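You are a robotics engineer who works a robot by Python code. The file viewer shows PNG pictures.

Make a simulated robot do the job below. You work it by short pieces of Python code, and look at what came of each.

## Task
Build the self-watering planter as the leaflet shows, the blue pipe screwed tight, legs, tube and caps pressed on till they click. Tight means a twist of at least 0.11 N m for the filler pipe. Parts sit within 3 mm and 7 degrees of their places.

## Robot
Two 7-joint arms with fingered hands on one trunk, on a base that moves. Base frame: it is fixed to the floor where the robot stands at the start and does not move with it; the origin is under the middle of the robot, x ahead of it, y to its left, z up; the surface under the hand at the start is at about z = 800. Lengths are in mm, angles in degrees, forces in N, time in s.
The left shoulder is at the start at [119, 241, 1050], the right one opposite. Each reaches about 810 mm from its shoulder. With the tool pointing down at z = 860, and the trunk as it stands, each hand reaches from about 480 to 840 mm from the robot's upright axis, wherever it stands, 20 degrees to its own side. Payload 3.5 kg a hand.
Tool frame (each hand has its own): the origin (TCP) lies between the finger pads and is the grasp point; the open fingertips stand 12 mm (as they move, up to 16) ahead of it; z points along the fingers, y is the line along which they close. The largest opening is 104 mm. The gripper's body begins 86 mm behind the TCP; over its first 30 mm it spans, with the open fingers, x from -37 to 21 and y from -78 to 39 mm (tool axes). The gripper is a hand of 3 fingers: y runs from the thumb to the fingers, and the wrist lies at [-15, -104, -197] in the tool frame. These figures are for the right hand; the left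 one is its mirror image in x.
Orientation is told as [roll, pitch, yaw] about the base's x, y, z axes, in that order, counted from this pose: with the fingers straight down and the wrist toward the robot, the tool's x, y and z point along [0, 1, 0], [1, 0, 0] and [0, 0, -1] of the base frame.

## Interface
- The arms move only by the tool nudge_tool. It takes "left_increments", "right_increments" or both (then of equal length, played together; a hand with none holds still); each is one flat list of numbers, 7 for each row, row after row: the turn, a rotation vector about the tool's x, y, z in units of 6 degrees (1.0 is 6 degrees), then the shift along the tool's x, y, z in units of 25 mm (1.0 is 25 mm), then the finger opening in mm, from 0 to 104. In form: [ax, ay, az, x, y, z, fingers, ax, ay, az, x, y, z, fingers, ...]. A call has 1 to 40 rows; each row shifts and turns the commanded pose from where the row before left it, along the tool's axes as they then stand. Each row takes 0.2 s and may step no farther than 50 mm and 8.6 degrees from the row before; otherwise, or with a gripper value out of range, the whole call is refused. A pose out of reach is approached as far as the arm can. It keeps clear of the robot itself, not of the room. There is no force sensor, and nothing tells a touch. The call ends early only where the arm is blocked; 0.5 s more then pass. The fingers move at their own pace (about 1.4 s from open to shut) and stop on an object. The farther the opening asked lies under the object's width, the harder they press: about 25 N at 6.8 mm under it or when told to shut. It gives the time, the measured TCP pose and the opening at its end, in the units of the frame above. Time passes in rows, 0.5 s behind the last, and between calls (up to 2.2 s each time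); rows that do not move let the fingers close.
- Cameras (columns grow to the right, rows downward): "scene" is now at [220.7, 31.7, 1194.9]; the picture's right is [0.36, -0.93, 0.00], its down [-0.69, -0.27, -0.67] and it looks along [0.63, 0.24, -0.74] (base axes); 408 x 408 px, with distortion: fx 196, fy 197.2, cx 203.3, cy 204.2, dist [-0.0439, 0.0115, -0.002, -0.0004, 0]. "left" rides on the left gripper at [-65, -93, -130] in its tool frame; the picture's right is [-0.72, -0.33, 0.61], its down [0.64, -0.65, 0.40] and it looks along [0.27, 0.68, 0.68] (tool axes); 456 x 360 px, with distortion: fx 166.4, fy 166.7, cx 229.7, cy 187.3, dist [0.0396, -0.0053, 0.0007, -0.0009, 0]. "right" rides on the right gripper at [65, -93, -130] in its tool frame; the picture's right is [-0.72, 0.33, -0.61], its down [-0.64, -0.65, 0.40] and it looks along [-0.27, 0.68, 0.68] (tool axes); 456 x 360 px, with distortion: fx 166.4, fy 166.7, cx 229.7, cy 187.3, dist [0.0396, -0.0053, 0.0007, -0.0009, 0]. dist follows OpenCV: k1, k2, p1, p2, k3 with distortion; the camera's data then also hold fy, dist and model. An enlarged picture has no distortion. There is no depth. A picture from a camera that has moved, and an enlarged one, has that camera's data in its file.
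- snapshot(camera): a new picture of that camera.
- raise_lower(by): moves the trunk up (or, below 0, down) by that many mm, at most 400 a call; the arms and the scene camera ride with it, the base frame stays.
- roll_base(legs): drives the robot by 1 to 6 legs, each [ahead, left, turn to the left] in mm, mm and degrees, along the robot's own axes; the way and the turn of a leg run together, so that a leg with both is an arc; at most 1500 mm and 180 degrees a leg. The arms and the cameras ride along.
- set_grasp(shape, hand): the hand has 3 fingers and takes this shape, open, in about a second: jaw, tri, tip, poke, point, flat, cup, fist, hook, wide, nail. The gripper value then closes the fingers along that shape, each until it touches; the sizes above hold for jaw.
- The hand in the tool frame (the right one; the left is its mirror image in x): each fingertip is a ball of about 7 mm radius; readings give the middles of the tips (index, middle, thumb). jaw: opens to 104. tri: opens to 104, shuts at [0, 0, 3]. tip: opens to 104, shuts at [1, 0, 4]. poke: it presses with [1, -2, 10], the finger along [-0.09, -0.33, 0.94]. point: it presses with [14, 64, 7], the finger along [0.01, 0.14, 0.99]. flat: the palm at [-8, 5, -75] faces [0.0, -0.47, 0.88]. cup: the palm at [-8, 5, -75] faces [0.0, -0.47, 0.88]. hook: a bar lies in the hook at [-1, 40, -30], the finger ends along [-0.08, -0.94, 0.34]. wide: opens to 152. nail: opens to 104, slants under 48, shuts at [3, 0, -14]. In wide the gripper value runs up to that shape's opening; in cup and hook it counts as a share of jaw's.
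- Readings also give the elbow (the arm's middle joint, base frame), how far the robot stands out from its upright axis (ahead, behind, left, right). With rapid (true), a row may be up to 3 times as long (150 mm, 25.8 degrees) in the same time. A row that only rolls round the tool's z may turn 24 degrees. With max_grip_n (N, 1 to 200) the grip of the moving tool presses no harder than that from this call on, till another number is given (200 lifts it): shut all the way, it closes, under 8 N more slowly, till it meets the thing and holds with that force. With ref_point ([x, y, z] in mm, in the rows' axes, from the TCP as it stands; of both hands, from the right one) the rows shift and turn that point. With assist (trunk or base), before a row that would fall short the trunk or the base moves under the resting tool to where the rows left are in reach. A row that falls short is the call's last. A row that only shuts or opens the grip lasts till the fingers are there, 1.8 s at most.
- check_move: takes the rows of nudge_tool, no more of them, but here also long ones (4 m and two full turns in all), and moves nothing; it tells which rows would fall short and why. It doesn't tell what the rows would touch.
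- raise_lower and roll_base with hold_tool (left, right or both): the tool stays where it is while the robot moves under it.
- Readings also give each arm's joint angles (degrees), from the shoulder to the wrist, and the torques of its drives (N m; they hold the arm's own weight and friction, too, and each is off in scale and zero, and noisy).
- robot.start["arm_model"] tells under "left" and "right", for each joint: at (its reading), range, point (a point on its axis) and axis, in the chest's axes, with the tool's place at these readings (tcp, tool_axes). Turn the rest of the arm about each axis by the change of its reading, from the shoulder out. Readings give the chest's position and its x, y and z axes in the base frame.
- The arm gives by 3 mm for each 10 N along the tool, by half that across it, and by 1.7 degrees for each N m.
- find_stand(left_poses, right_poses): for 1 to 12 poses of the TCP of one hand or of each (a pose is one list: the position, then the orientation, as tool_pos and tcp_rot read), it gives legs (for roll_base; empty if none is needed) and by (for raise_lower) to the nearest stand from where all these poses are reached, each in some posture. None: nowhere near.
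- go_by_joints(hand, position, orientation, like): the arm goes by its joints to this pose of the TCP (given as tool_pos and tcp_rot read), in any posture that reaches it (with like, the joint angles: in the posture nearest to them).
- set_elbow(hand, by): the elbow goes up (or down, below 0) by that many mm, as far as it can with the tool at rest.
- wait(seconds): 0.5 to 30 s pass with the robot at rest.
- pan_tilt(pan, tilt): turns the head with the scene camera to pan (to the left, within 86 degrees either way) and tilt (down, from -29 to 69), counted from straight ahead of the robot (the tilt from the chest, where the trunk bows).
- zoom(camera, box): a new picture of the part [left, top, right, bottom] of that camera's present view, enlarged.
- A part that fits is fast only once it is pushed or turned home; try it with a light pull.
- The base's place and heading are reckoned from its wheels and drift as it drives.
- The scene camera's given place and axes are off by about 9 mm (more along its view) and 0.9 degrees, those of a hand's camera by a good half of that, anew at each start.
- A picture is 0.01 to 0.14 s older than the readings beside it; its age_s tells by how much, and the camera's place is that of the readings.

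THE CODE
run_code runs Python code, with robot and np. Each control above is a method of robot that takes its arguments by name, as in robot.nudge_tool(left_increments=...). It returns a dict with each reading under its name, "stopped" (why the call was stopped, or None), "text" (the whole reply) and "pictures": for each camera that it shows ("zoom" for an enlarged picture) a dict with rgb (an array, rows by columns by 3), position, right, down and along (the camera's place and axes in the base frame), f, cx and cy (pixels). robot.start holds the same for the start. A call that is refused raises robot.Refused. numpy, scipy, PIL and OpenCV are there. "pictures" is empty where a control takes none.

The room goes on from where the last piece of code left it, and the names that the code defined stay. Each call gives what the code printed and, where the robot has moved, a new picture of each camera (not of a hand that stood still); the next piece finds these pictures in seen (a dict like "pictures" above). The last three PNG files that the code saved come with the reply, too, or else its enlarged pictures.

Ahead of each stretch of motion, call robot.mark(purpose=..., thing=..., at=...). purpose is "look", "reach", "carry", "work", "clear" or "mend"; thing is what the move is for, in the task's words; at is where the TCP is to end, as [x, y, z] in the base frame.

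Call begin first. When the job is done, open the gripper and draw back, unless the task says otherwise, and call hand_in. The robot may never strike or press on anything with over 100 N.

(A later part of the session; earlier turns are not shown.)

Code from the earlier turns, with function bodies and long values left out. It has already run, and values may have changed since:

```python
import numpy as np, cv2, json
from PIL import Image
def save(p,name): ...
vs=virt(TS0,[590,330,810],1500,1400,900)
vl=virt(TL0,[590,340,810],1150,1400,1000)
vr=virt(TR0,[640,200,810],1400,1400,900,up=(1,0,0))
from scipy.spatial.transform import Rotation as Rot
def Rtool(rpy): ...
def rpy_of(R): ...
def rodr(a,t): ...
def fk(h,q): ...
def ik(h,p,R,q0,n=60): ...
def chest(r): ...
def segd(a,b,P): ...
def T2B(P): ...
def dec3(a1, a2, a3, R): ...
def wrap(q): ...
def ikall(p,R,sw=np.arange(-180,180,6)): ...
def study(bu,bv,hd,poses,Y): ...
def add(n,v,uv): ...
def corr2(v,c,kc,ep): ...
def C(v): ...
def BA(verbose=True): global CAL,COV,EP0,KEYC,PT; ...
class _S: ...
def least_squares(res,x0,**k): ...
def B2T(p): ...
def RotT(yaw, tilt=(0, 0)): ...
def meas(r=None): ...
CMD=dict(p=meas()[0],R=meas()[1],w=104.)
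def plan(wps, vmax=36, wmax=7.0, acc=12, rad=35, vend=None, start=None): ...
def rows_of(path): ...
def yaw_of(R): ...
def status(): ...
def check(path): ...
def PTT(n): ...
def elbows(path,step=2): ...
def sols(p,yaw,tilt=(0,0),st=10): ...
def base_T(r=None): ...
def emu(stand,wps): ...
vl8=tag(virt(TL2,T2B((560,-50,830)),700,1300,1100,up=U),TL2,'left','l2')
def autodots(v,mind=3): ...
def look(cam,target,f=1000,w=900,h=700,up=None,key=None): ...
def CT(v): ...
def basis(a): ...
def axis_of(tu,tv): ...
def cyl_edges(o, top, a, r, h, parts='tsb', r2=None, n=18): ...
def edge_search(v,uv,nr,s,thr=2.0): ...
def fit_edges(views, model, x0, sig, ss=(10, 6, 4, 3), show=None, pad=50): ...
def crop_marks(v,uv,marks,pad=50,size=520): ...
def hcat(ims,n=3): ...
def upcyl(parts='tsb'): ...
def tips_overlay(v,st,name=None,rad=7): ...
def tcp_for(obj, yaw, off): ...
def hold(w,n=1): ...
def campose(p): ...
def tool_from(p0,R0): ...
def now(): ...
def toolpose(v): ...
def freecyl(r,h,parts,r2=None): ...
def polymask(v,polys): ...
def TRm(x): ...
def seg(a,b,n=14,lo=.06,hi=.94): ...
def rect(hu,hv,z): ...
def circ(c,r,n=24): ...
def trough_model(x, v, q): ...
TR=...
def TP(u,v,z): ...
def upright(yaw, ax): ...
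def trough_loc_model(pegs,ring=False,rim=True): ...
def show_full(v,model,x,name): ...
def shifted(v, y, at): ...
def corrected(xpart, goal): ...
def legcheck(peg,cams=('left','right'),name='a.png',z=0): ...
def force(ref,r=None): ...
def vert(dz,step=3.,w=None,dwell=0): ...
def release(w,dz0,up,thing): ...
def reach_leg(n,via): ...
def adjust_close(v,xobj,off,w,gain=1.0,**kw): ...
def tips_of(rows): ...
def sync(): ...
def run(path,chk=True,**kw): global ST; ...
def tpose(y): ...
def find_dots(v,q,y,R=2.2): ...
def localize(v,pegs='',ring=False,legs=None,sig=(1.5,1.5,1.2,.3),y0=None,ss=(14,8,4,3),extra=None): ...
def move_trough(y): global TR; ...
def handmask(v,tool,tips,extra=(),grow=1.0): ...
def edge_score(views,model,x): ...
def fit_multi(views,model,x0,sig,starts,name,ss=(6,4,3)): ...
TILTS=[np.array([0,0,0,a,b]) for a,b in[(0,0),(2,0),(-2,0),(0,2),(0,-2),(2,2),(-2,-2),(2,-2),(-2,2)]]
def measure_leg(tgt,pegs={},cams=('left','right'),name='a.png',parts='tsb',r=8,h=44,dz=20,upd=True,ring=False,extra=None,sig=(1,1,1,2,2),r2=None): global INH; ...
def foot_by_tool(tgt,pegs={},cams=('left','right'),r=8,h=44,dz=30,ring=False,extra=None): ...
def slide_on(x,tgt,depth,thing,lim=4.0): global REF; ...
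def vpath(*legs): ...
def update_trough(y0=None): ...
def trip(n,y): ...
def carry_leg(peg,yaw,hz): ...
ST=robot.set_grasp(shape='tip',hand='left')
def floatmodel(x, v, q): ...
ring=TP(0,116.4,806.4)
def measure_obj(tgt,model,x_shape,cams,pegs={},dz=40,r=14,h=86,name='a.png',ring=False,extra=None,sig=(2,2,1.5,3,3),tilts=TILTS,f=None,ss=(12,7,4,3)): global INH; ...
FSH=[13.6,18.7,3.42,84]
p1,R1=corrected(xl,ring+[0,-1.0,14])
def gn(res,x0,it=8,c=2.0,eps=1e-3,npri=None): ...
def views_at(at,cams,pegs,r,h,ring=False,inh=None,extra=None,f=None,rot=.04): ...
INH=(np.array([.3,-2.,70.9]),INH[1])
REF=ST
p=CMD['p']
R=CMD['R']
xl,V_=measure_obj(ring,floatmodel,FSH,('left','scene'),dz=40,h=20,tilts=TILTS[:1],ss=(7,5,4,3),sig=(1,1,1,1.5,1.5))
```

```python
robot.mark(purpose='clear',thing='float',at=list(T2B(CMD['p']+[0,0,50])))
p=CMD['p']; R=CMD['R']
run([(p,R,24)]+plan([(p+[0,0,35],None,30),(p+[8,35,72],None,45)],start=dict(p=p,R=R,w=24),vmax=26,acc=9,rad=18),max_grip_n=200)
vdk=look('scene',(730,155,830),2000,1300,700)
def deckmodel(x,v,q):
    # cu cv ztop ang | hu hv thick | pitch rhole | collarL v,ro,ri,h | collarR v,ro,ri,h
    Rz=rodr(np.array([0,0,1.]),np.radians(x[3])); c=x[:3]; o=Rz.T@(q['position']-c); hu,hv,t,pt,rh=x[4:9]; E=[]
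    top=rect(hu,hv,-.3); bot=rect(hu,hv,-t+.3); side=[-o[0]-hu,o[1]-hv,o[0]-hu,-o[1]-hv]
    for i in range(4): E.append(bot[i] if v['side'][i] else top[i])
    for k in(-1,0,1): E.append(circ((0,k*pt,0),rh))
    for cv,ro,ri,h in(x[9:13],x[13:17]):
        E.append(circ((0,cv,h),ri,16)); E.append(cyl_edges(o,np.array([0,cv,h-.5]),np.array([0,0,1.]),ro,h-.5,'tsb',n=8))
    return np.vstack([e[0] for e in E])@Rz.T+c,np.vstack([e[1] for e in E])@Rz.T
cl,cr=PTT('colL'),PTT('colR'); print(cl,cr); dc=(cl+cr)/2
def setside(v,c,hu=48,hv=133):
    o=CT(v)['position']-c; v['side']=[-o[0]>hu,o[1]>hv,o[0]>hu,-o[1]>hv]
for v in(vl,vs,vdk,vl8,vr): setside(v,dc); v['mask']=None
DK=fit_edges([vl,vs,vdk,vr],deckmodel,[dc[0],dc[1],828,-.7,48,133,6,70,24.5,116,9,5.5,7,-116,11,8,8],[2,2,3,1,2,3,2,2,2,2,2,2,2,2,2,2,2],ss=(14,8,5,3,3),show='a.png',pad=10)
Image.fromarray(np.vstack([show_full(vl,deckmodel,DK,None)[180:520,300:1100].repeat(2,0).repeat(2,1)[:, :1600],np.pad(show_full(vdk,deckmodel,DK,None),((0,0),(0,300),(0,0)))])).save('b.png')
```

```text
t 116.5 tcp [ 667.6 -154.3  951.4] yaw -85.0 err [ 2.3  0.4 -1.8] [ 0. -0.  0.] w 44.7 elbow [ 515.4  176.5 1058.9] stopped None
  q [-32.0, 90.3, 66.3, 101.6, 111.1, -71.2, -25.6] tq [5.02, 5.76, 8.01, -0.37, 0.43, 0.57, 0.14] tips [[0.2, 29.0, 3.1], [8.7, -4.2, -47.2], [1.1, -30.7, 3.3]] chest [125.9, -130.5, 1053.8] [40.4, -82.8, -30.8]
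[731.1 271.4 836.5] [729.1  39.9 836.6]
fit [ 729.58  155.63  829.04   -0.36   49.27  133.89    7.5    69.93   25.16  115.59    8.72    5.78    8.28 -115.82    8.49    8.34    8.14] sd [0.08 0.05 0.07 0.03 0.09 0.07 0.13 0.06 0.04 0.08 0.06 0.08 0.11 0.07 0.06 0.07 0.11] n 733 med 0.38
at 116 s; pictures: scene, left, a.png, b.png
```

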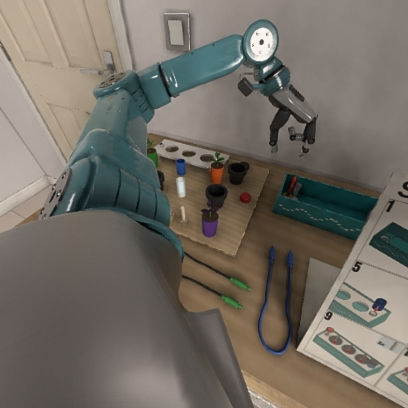

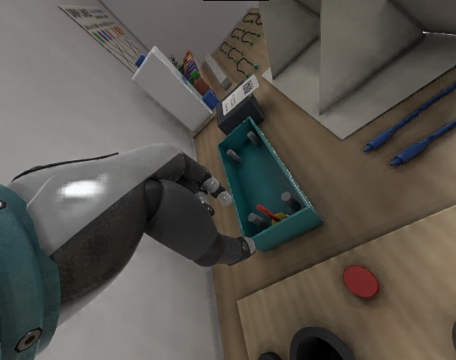

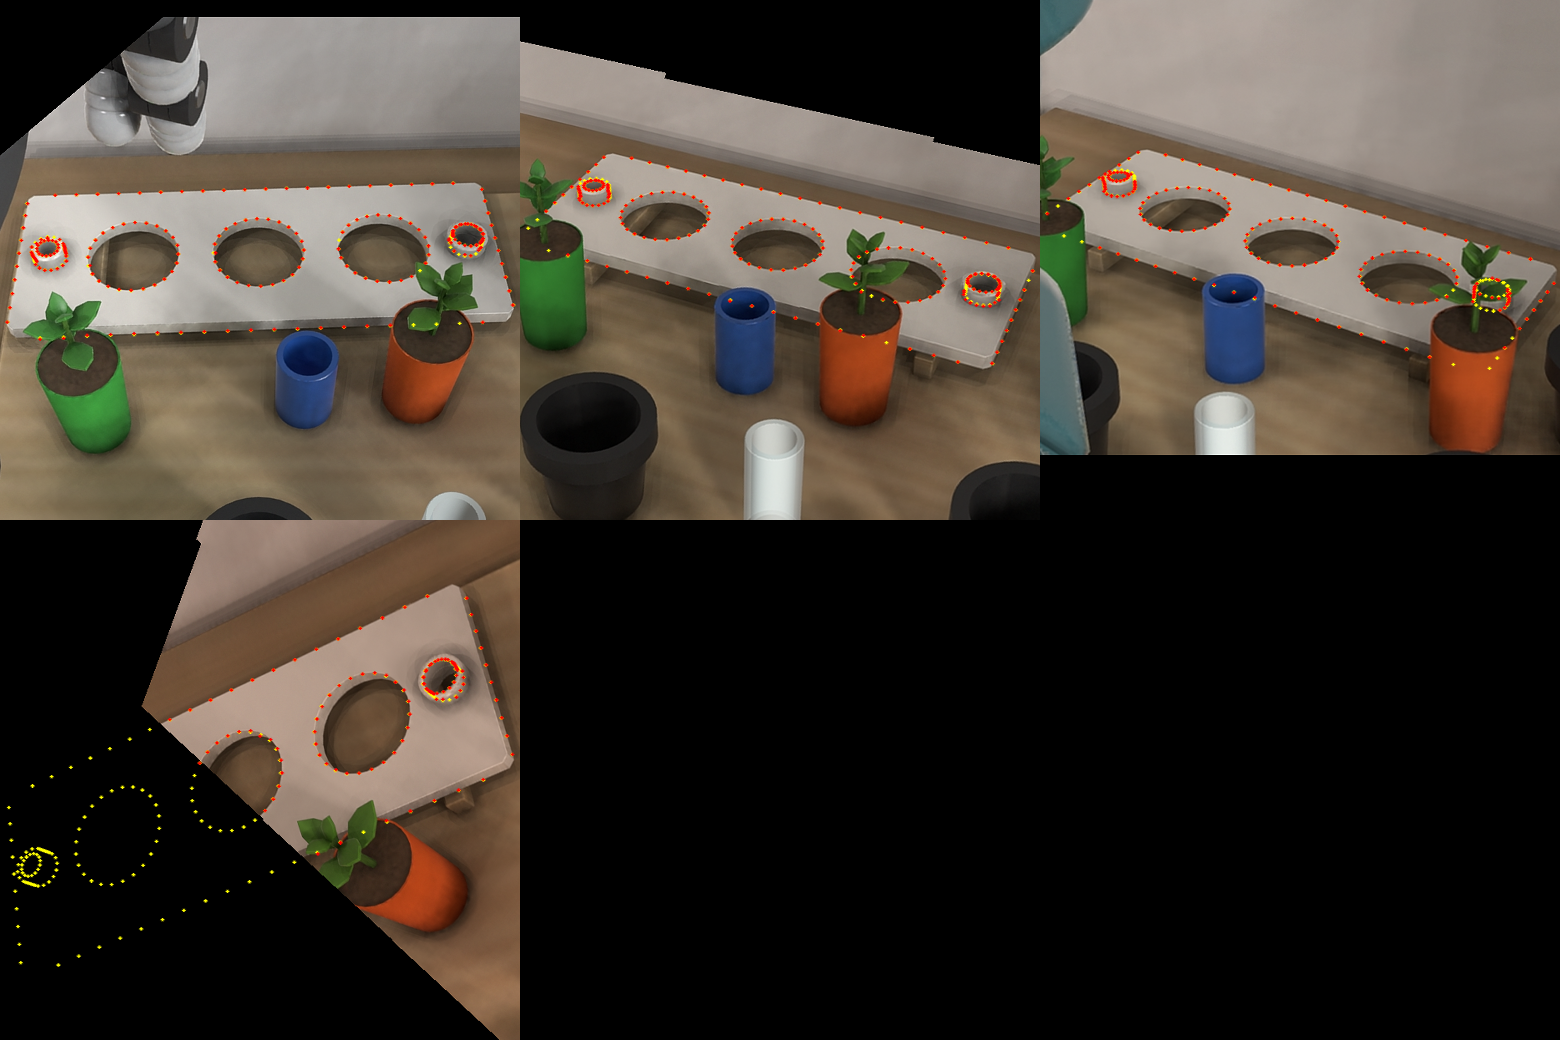

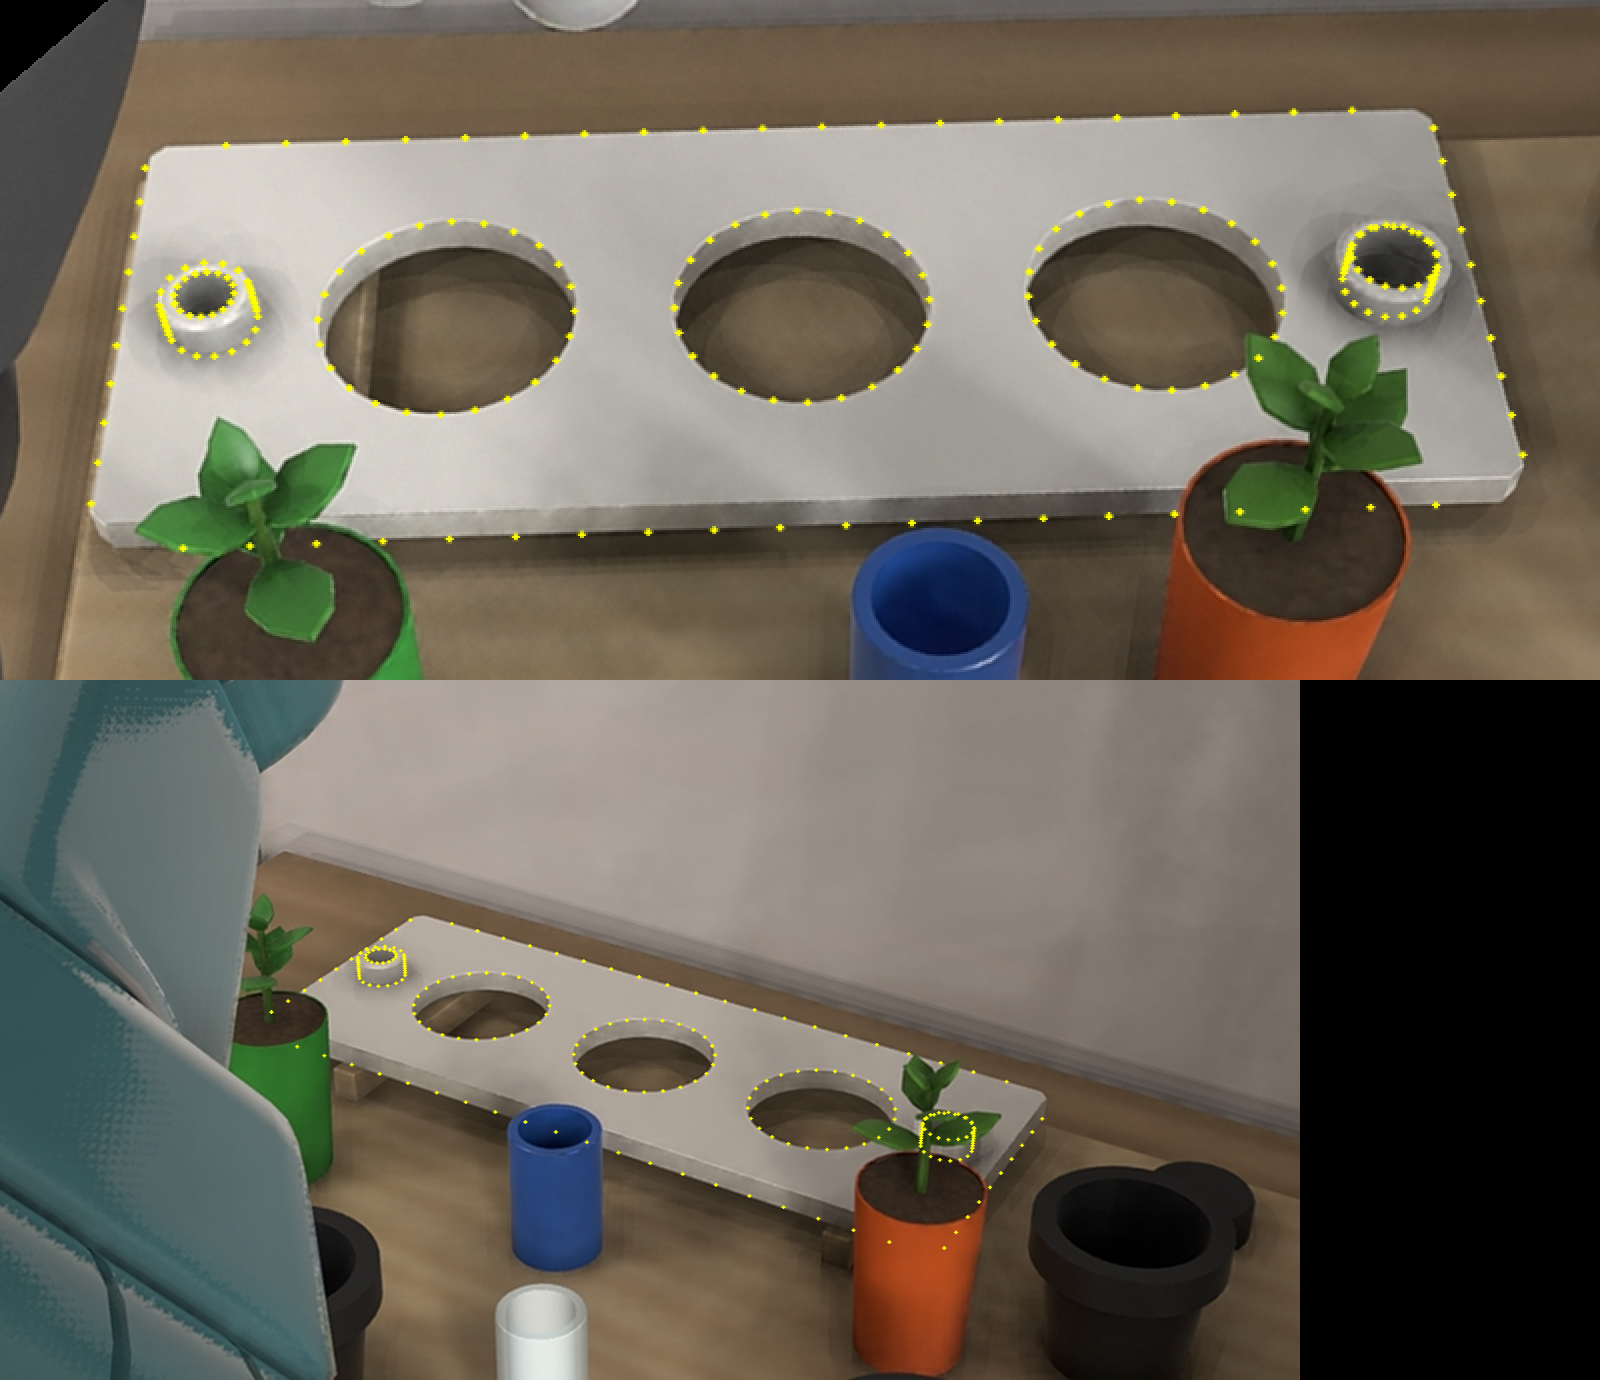

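```python
robot.mark(purpose='reach',thing='deck',at=list(T2B((728,156,829))))
ST=robot.set_grasp(shape='jaw',hand='left'); CMD['w']=104; status()
vj=look('scene',meas()[0]+[0,0,30],2600,1000,800); save(vj,'a.png')
Image.fromarray(tips_overlay(vj,ST)).save('b.png')
vf=look('scene',ring+[0,0,50],2400,600,700); y=localize(vf,sig=(2,2,.5,.2)); shifted(vf,y,ring)
vf2=look('left',ring+[0,0,50],1000,1000,900); vf2['mask']=handmask(vf2,toolpose(vf2),ST['left_fingertips'],grow=1.15); y=localize(vf2,sig=(1.2,1.2,1,.04)); shifted(vf2,y,ring)
xf=fit_edges([vf,vf2],lambda x,v,q: floatmodel(np.r_[x,FSH],v,q),np.r_[ring+[0,0,1.5],0,0],[2,2,1,1,1],show='c.png'); print(xf[:3]-ring)
```

```text
t 117.4 tcp [ 667.3 -154.5  951.5] yaw -84.9 err [ 2.   0.2 -1.7] [0.  0.2 0.1] w 95.0 elbow [ 515.9  174.4 1058.2] stopped None
  q [-32.0, 90.4, 66.3, 101.6, 111.0, -71.3, -25.5] tq [4.64, 5.8, 8.07, -0.38, 0.45, 0.71, 0.09] tips [[-5.6, 56.5, 2.9], [11.5, 52.2, 5.2], [-0.8, -59.0, 1.9]] chest [125.9, -130.5, 1053.9] [40.4, -82.8, -30.8]
 loc scene [ 0.4  -0.1  -0.3  -0.02] sd [0.38 0.06 0.29 0.06] edges 105 dots 6 med 0.28
 loc left [ 0.56  0.59 -0.34 -0.03] sd [0.05 0.13 0.19 0.02] edges 235 dots 0 med 0.23
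fit [ 657.05 -193.17  806.73    0.28    0.16] sd [0.1  0.09 0.1  0.1  0.1 ] n 107 med 0.41
[-0.3 -1.2  0.3]
at 118 s; pictures: scene, left, a.png, b.png, c.png
```

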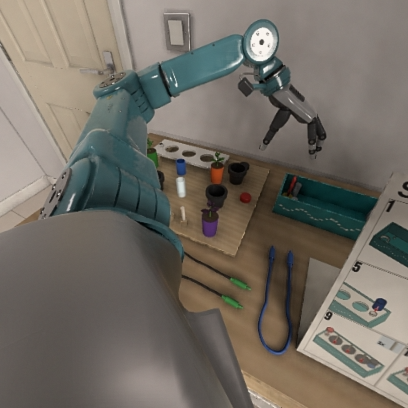

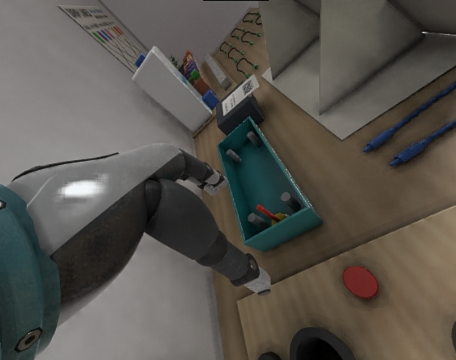

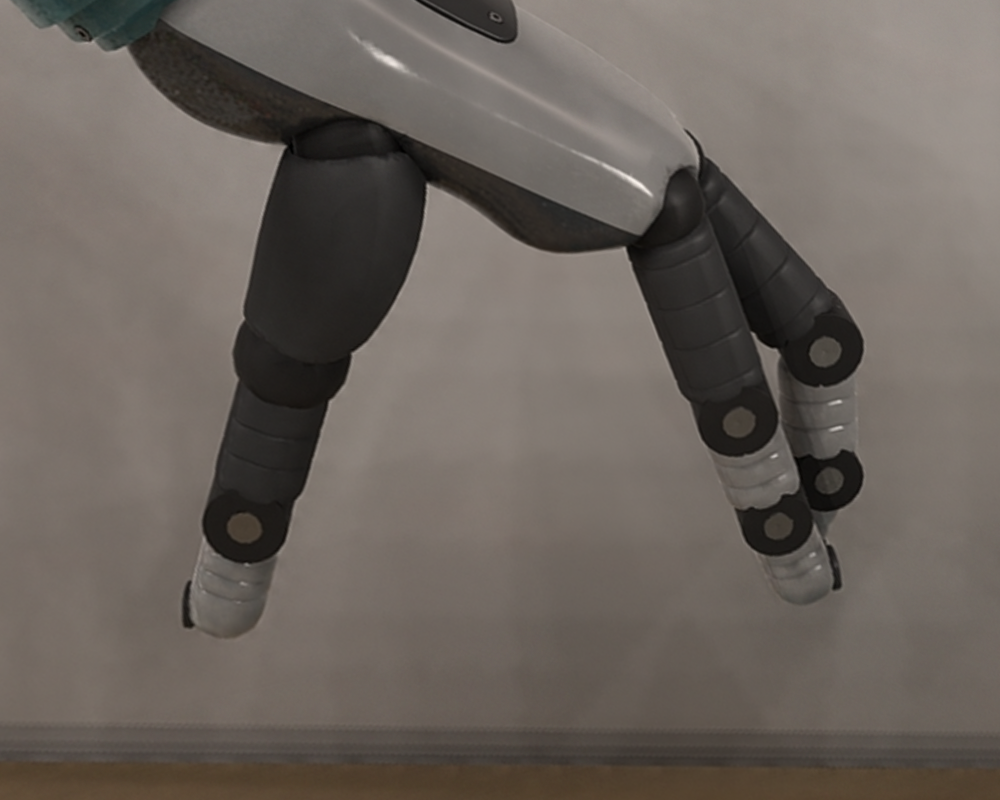

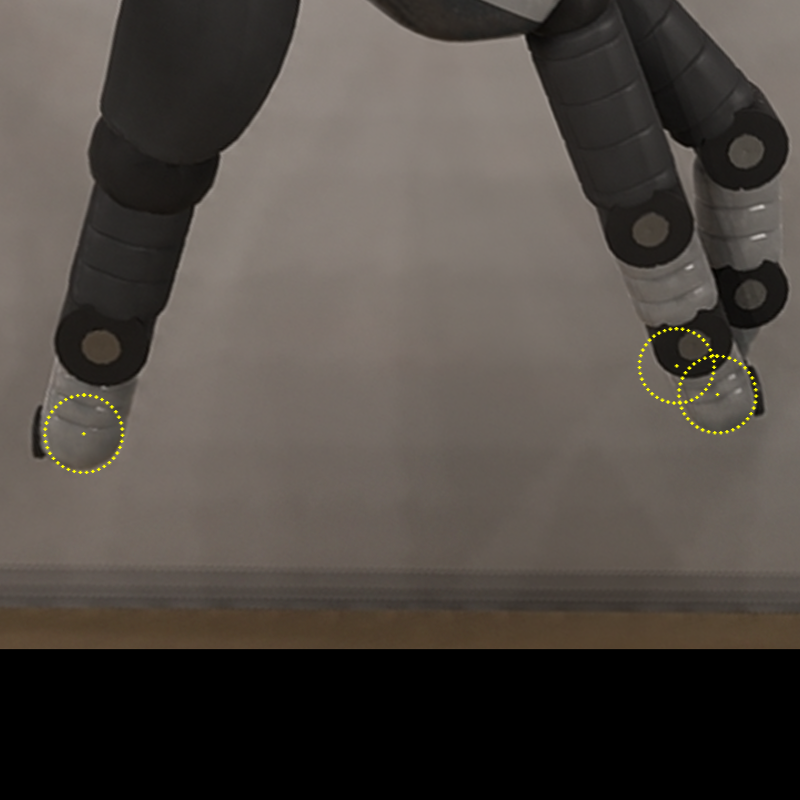

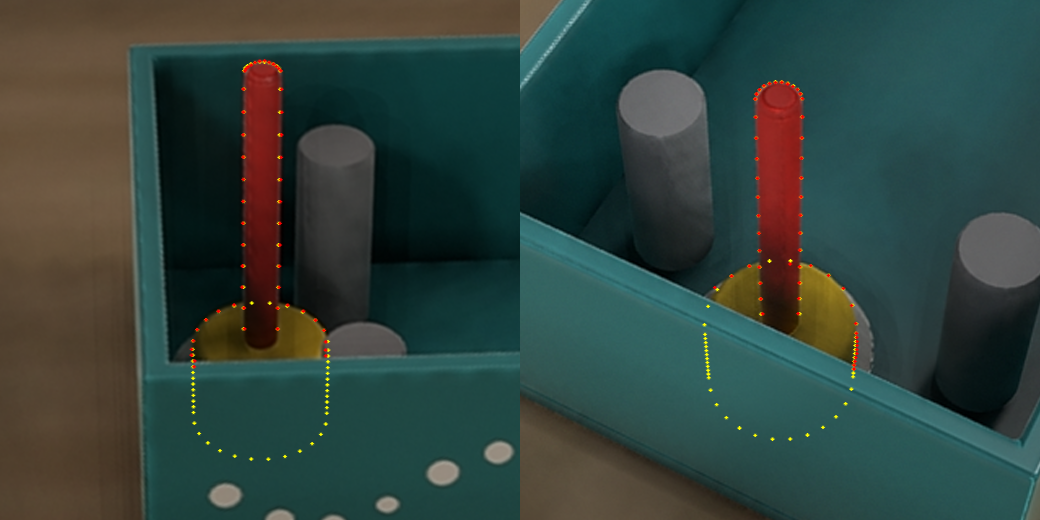

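```python
yd=-91.9; g=tcp_for([DK[0],DK[1],829.0],yd,[1.0,0.3,-0.7])
pa=plan([((722,-40,950),-90,104),(g+[0,-4,100],yd,104),(g+[0,0,26],yd,104)],rad=[50,45],vmax=40,vend=6)
rest=[(g,RotT(yd),80),(g+[6,0,60],RotT(yd),80),(g+[6,-30,108],RotT(yd),80),(np.array([720,-120,937.]),RotT(yd),80),(np.array([653,-308,930.]),RotT(-93.6),80),(np.array([653,-308,857.]),RotT(-93.6),80)]
print(check(pa+rest)); elbows(pa)
```

```text
every row is in reach
left fingertips at the last pose, as now bent (base frame): [[720.0, -170.0, 852.0], [737.0, -168.0, 852.0], [701.0, -56.0, 854.0]]
[ 668.8 -147.7  953. ] -85 (923, 1284)
[ 690.7 -103.2  951.8] -87 (936, 1274)
[717.9 -34.5 948.6] -90 (964, 1263)
[724.7  39.  941.1] -91 (984, 1242)
[727.3 113.6 932.6] -92 (1008, 1211)
[728.6 153.9 892.9] -92 (999, 1172)
[728.6 155.8 858.2] -92 (974, 1155)
[728.6 156.  854.3] -92 (972, 1153)
at 118 s; pictures: scene
```

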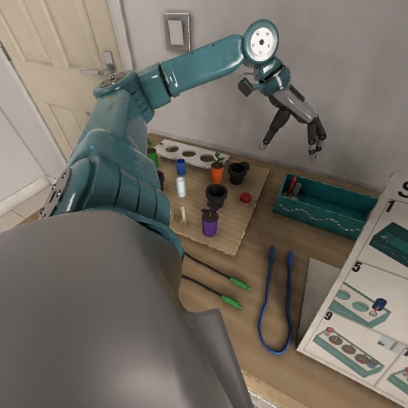

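```python
run(pa)
DSH=list(DK[4:]); DSH[2]=8.; DSH[10]=10.7; DSH[11]=8.2
def dmodel6(x,v,q,collars=True):
    # centre of top face, yaw, tilt about u, tilt about v
    Rz=Rot.from_rotvec(np.radians([x[4],x[5],0])).as_matrix()@rodr(np.array([0,0,1.]),np.radians(x[3])); c=x[:3]; o=Rz.T@(q['position']-c); hu,hv,t,pt,rh=DSH[:5]; E=[]
    top=rect(hu,hv,-.3); bot=rect(hu,hv,-t+.3)
    for i in range(4):
        e=bot[i] if v['side'][i] else top[i]; E.append(seg(e[0][0],e[0][-1],50 if i%2==0 else 18,0,1))
    for k in(-1,0,1): E.append(circ((0,k*pt,0),rh,36))
    for cv,ro,ri,h in(DSH[5:9],DSH[9:13]):
        E.append(circ((0,cv,h),ri,16)); E.append(cyl_edges(o,np.array([0,cv,h-.5]),np.array([0,0,1.]),ro,h-.5,'tsb',n=6))
    return np.vstack([e[0] for e in E])@Rz.T+c,np.vstack([e[1] for e in E])@Rz.T
v=look('left',(729,190,829),600,1300,1000); setside(v,DK[:3],49,134); tl=toolpose(v); v['mask']=handmask(v,tl,ST['left_fingertips'],grow=1.15)
xd=fit_edges([v],dmodel6,np.r_[DK[:4],0,0],[2,2,1.5,.3,.02,.02],ss=(10,6,4,3)); show_full(v,dmodel6,xd,'a.png')
print('deck centre in tool',tl[1].T@(xd[:3]-tl[0]),'tool-cmd',tl[0]-CMD['p'])
```

```text
t 120.7 tcp [730.6 155.5 851.7] yaw -92.0 err [ 2.1 -0.4 -2.6] [-0.  -0.1 -0.1] w 103.0 elbow [ 473.7  209.5 1002.3] stopped None
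  q [-24.0, 75.4, 65.0, 53.0, 104.0, -103.0, -87.9] tq [1.72, 9.36, 6.05, 1.56, 0.64, -0.11, 0.08] tips [[-6.0, 56.0, 3.7], [11.7, 58.4, 4.1], [0.0, -59.5, 2.8]] chest [124.0, -129.5, 1055.7] [40.4, -82.8, -30.8]
fit [730.29 155.08 827.52  -0.62  -0.02   0.  ] sd [0.04 0.08 0.1  0.03 0.02 0.02] n 185 med 0.57
deck centre in tool [ 2.1  0.3 23.3] tool-cmd [-0.3 -0.6 -3.4]
at 121 s; pictures: scene, left, a.png
```

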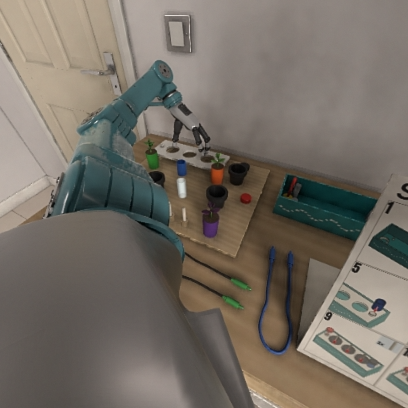

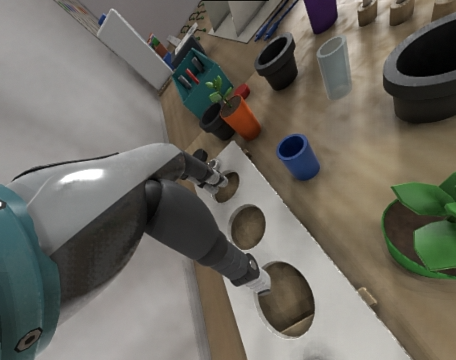

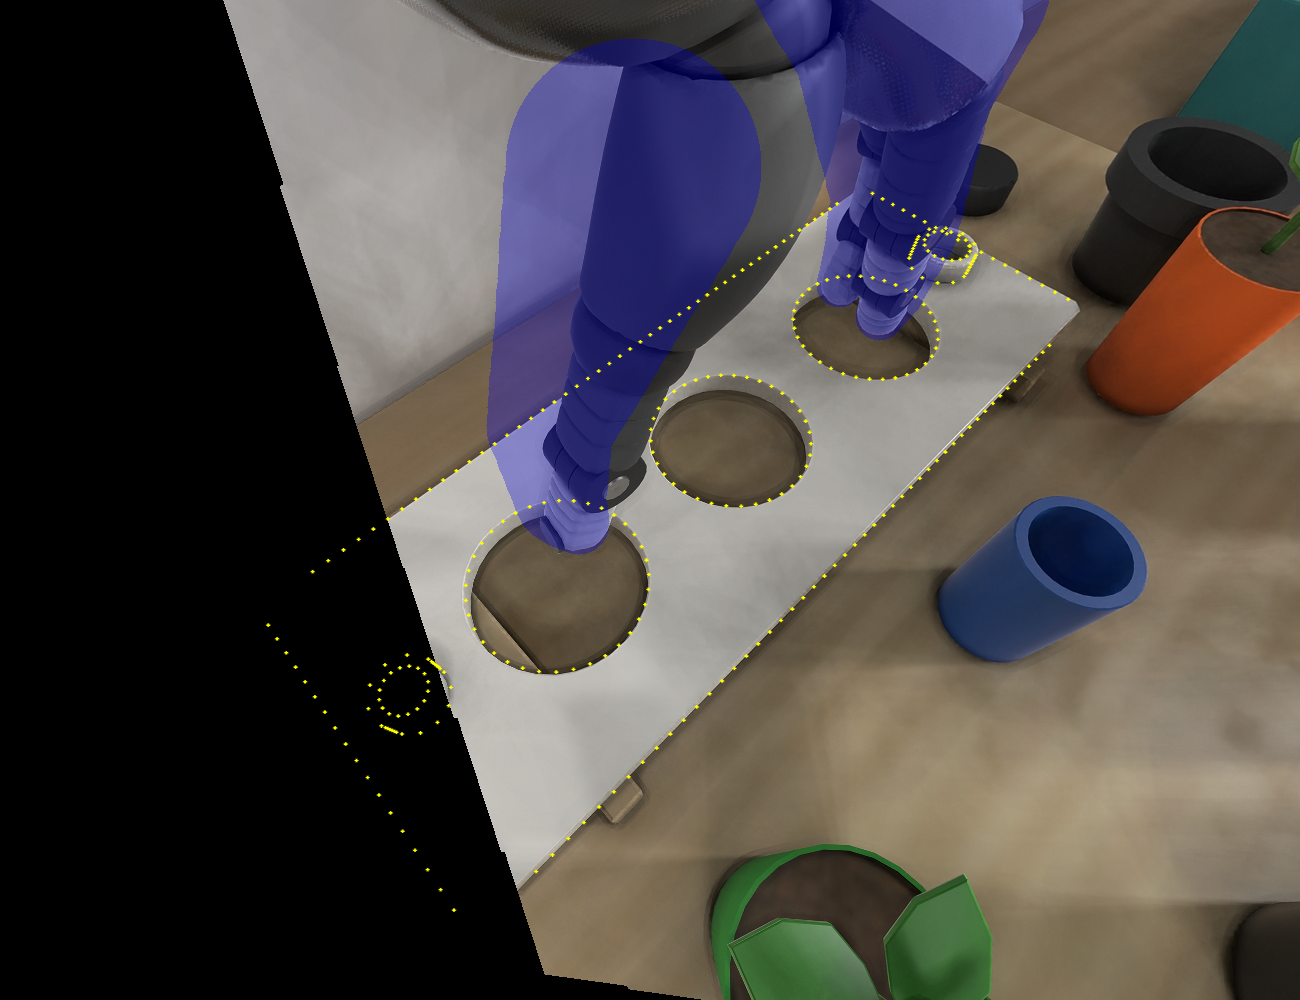

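```python
d=tl[1]@(tl[1].T@(xd[:3]-tl[0])-np.array([1.0,0.3,-0.8])); g=CMD['p']+d; print(d)
run(plan([(g,None,None)],vmax=12,acc=8,vend=5)+[(g,CMD['R'],78)],max_grip_n=18)
def deck_in_hand(name='a.png',x0=None):
    v=look('left',meas()[0]+[0,20,0],600,1300,1000); tl=toolpose(v); setside(v,tl[0],49,134); v['side']=[False]*4; v['side'][0]=True; v['mask']=handmask(v,tl,ST['left_fingertips'],grow=1.15)
    x0=np.r_[tl[0]+tl[1]@np.array([1,.3,-.8]),yaw_of(tl[1])+91.5,0,0] if x0 is None else x0
    x=fit_edges([v],dmodel6,x0,[2,2,2,1,2,2],ss=(12,7,4,3)); show_full(v,dmodel6,x,name)
    print('deck centre in tool',tl[1].T@(x[:3]-tl[0]),'yaw',x[3]-yaw_of(tl[1]),'tool-cmd',tl[0]-CMD['p']); return x,v
xd2,v=deck_in_hand()
vs_=look('scene',meas()[0],2600,1000,600); save(vs_,'b.png')
```

```text
[  1.    0.  -24.1]
t 123.2 tcp [730.7 155.1 828.8] yaw -92.0 err [ 1.1 -0.9 -1.4] [ 0.1 -0.2 -0.1] w 87.0 elbow [ 475.1  214.3 1004.2] stopped None
  q [-28.3, 75.6, 62.4, 52.1, 108.6, -98.6, -90.5] tq [1.45, 9.2, 6.16, 1.33, 0.86, -0.1, 0.09] tips [[-5.3, 49.9, 5.4], [10.4, 51.1, 3.7], [-0.1, -50.1, 3.9]] chest [127.0, -129.1, 1054.6] [40.4, -82.8, -30.8]
fit [730.38 154.06 828.53   0.03  -0.52  -0.74] sd [0.04 0.09 0.11 0.03 0.07 0.19] n 163 med 0.52
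deck centre in tool [0.  0.8 0.1] yaw 91.88531276188324 tool-cmd [ 0.8 -1.2 -1.5]
at 123 s; pictures: scene, left, a.png, b.png
```

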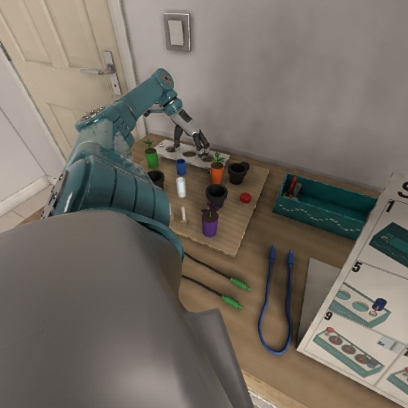

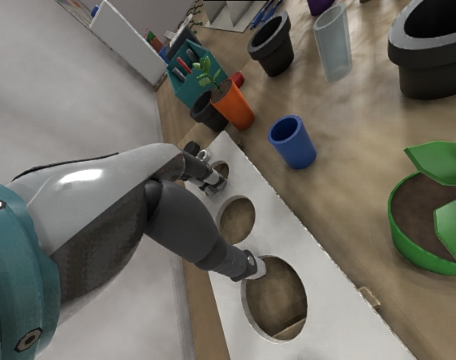

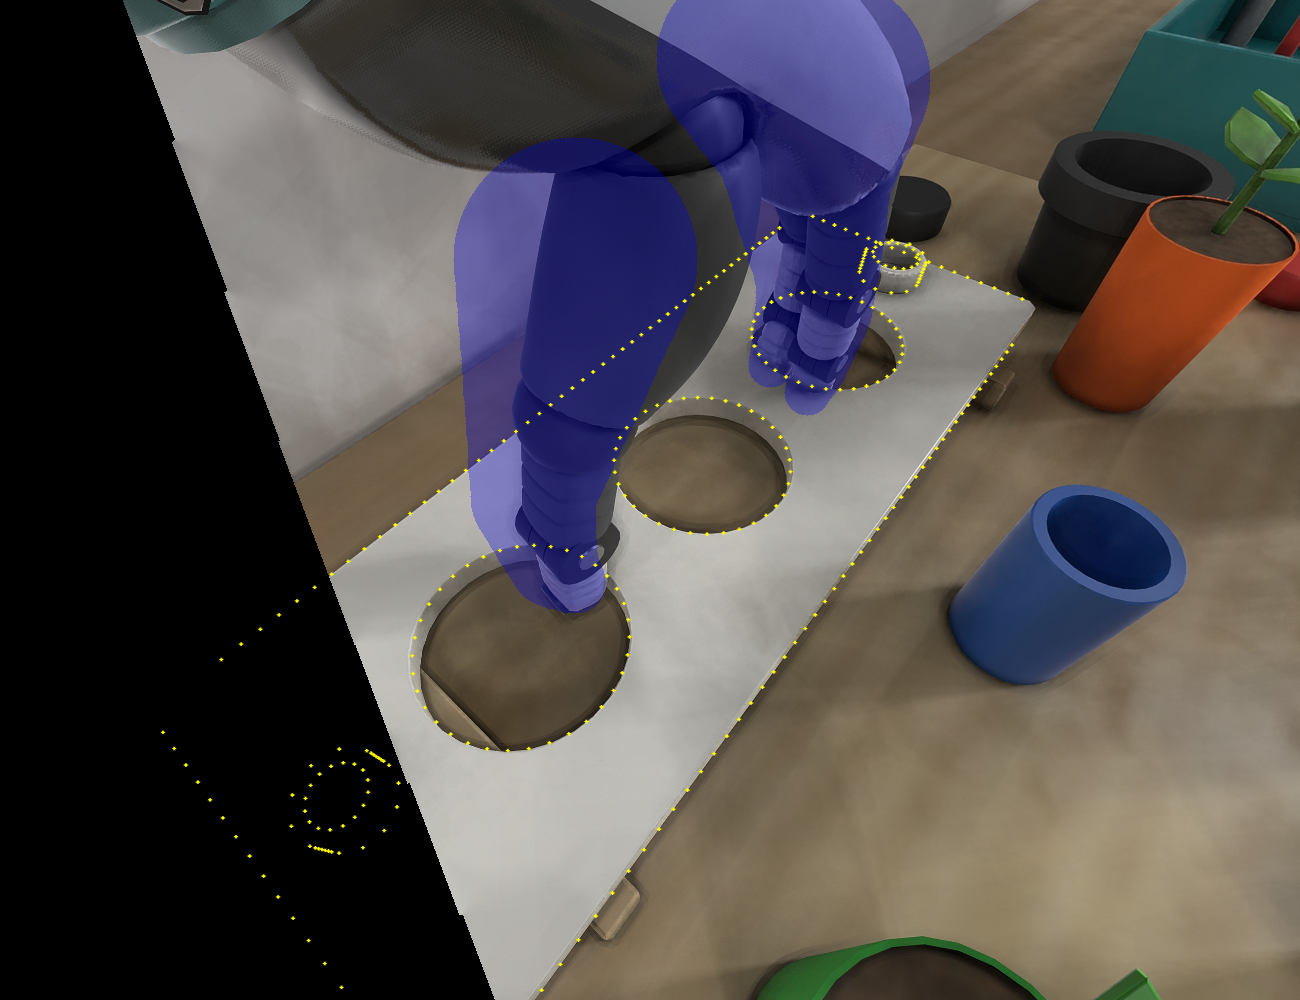

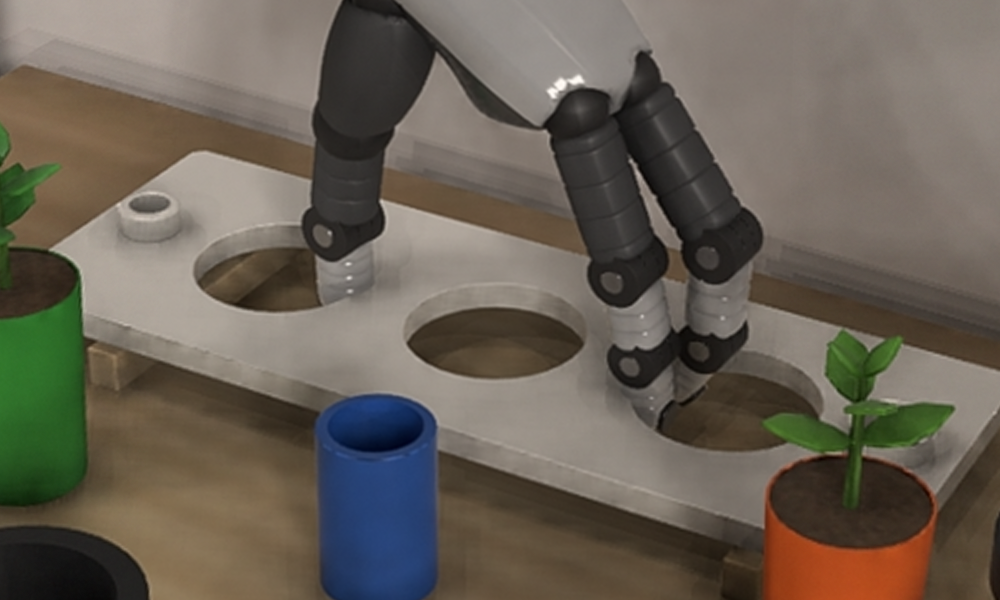

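```python
robot.mark(purpose='carry',thing='deck',at=list(T2B(TP(0,0,858))))
p=CMD['p']; run(plan([(p+[4,0,24],None,None)],vmax=10,acc=6))
xd2,v=deck_in_hand()
```

```text
t 124.3 tcp [735.4 153.5 852.9] yaw -92.0 err [ 1.7 -2.5 -1.3] [-0.  -0.2 -0.1] w 86.4 elbow [ 480.1  206.3 1013.5] stopped None
  q [-27.7, 77.8, 65.5, 50.1, 107.1, -101.9, -89.4] tq [2.19, 9.87, 6.21, 1.55, 0.84, -0.2, 0.14] tips [[-5.3, 49.9, 5.4], [10.4, 51.1, 3.7], [-0.5, -48.9, 3.5]] chest [127.0, -129.1, 1054.6] [40.4, -82.8, -30.8]
fit [734.75 155.55 851.51  -0.12  -0.65  -1.52] sd [0.04 0.1  0.12 0.03 0.07 0.19] n 155 med 0.50
deck centre in tool [0.2 1.2 0.4] yaw 91.64190958187585 tool-cmd [ 1.   0.8 -2.3]
at 124 s; pictures: scene, left, a.png
```

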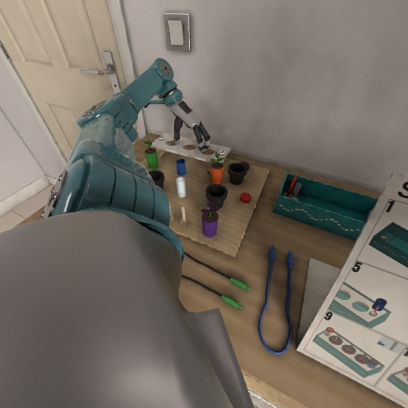

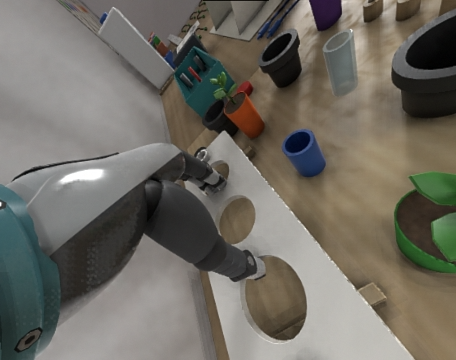

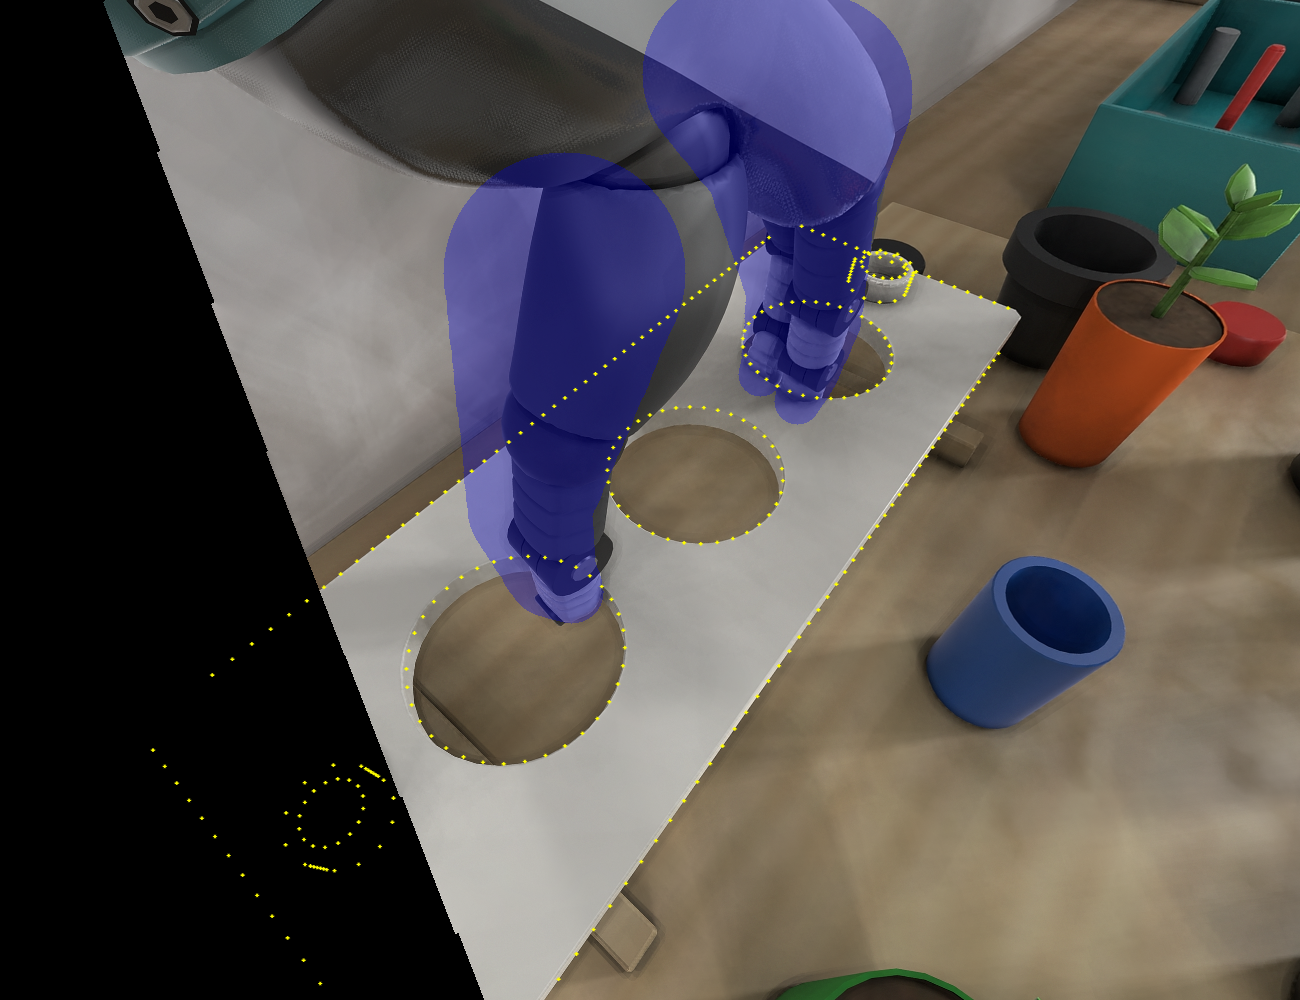

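```python
p=CMD['p']; yp=TR[2]-91.65; hov=tcp_for(TP(0,0,912),yp,[.2,1.2,.4])
pa=plan([(p+[2,0,60],None,None),(p+[2,-30,90],None,None),((722,-130,943),None,None),(hov+[0,6,28],yp,None),(hov,yp,None)],rad=[20,25,60,20],vmax=32,acc=8,vend=5)
run(pa)
vA=look('left',TP(0,10,900),600,1300,1000); vB=look('scene',TP(0,80,885),1700,1000,800); vC=look('right',TP(0,-80,885),1900,1000,800)
save(vA,'a.png'); Image.fromarray(np.hstack([vB['rgb'],vC['rgb']])).save('b.png')
```

```text
t 129.1 tcp [ 655.  -308.3  912.6] yaw -93.8 err [ 2.  -1.2  0.2] [ 0.   0.1 -0. ] w 87.5 elbow [ 560.2   46.9 1117.3] stopped None
  q [-43.4, 119.0, 60.0, 89.6, 120.9, -53.6, -28.3] tq [9.21, 2.15, 8.95, -1.16, 0.41, 0.89, 0.15] tips [[-6.1, 48.6, 5.0], [10.6, 50.7, 3.9], [-0.4, -50.2, 2.7]] chest [126.2, -131.6, 1051.3] [40.4, -82.8, -30.8]
at 129 s; pictures: scene, left, a.png, b.png
```

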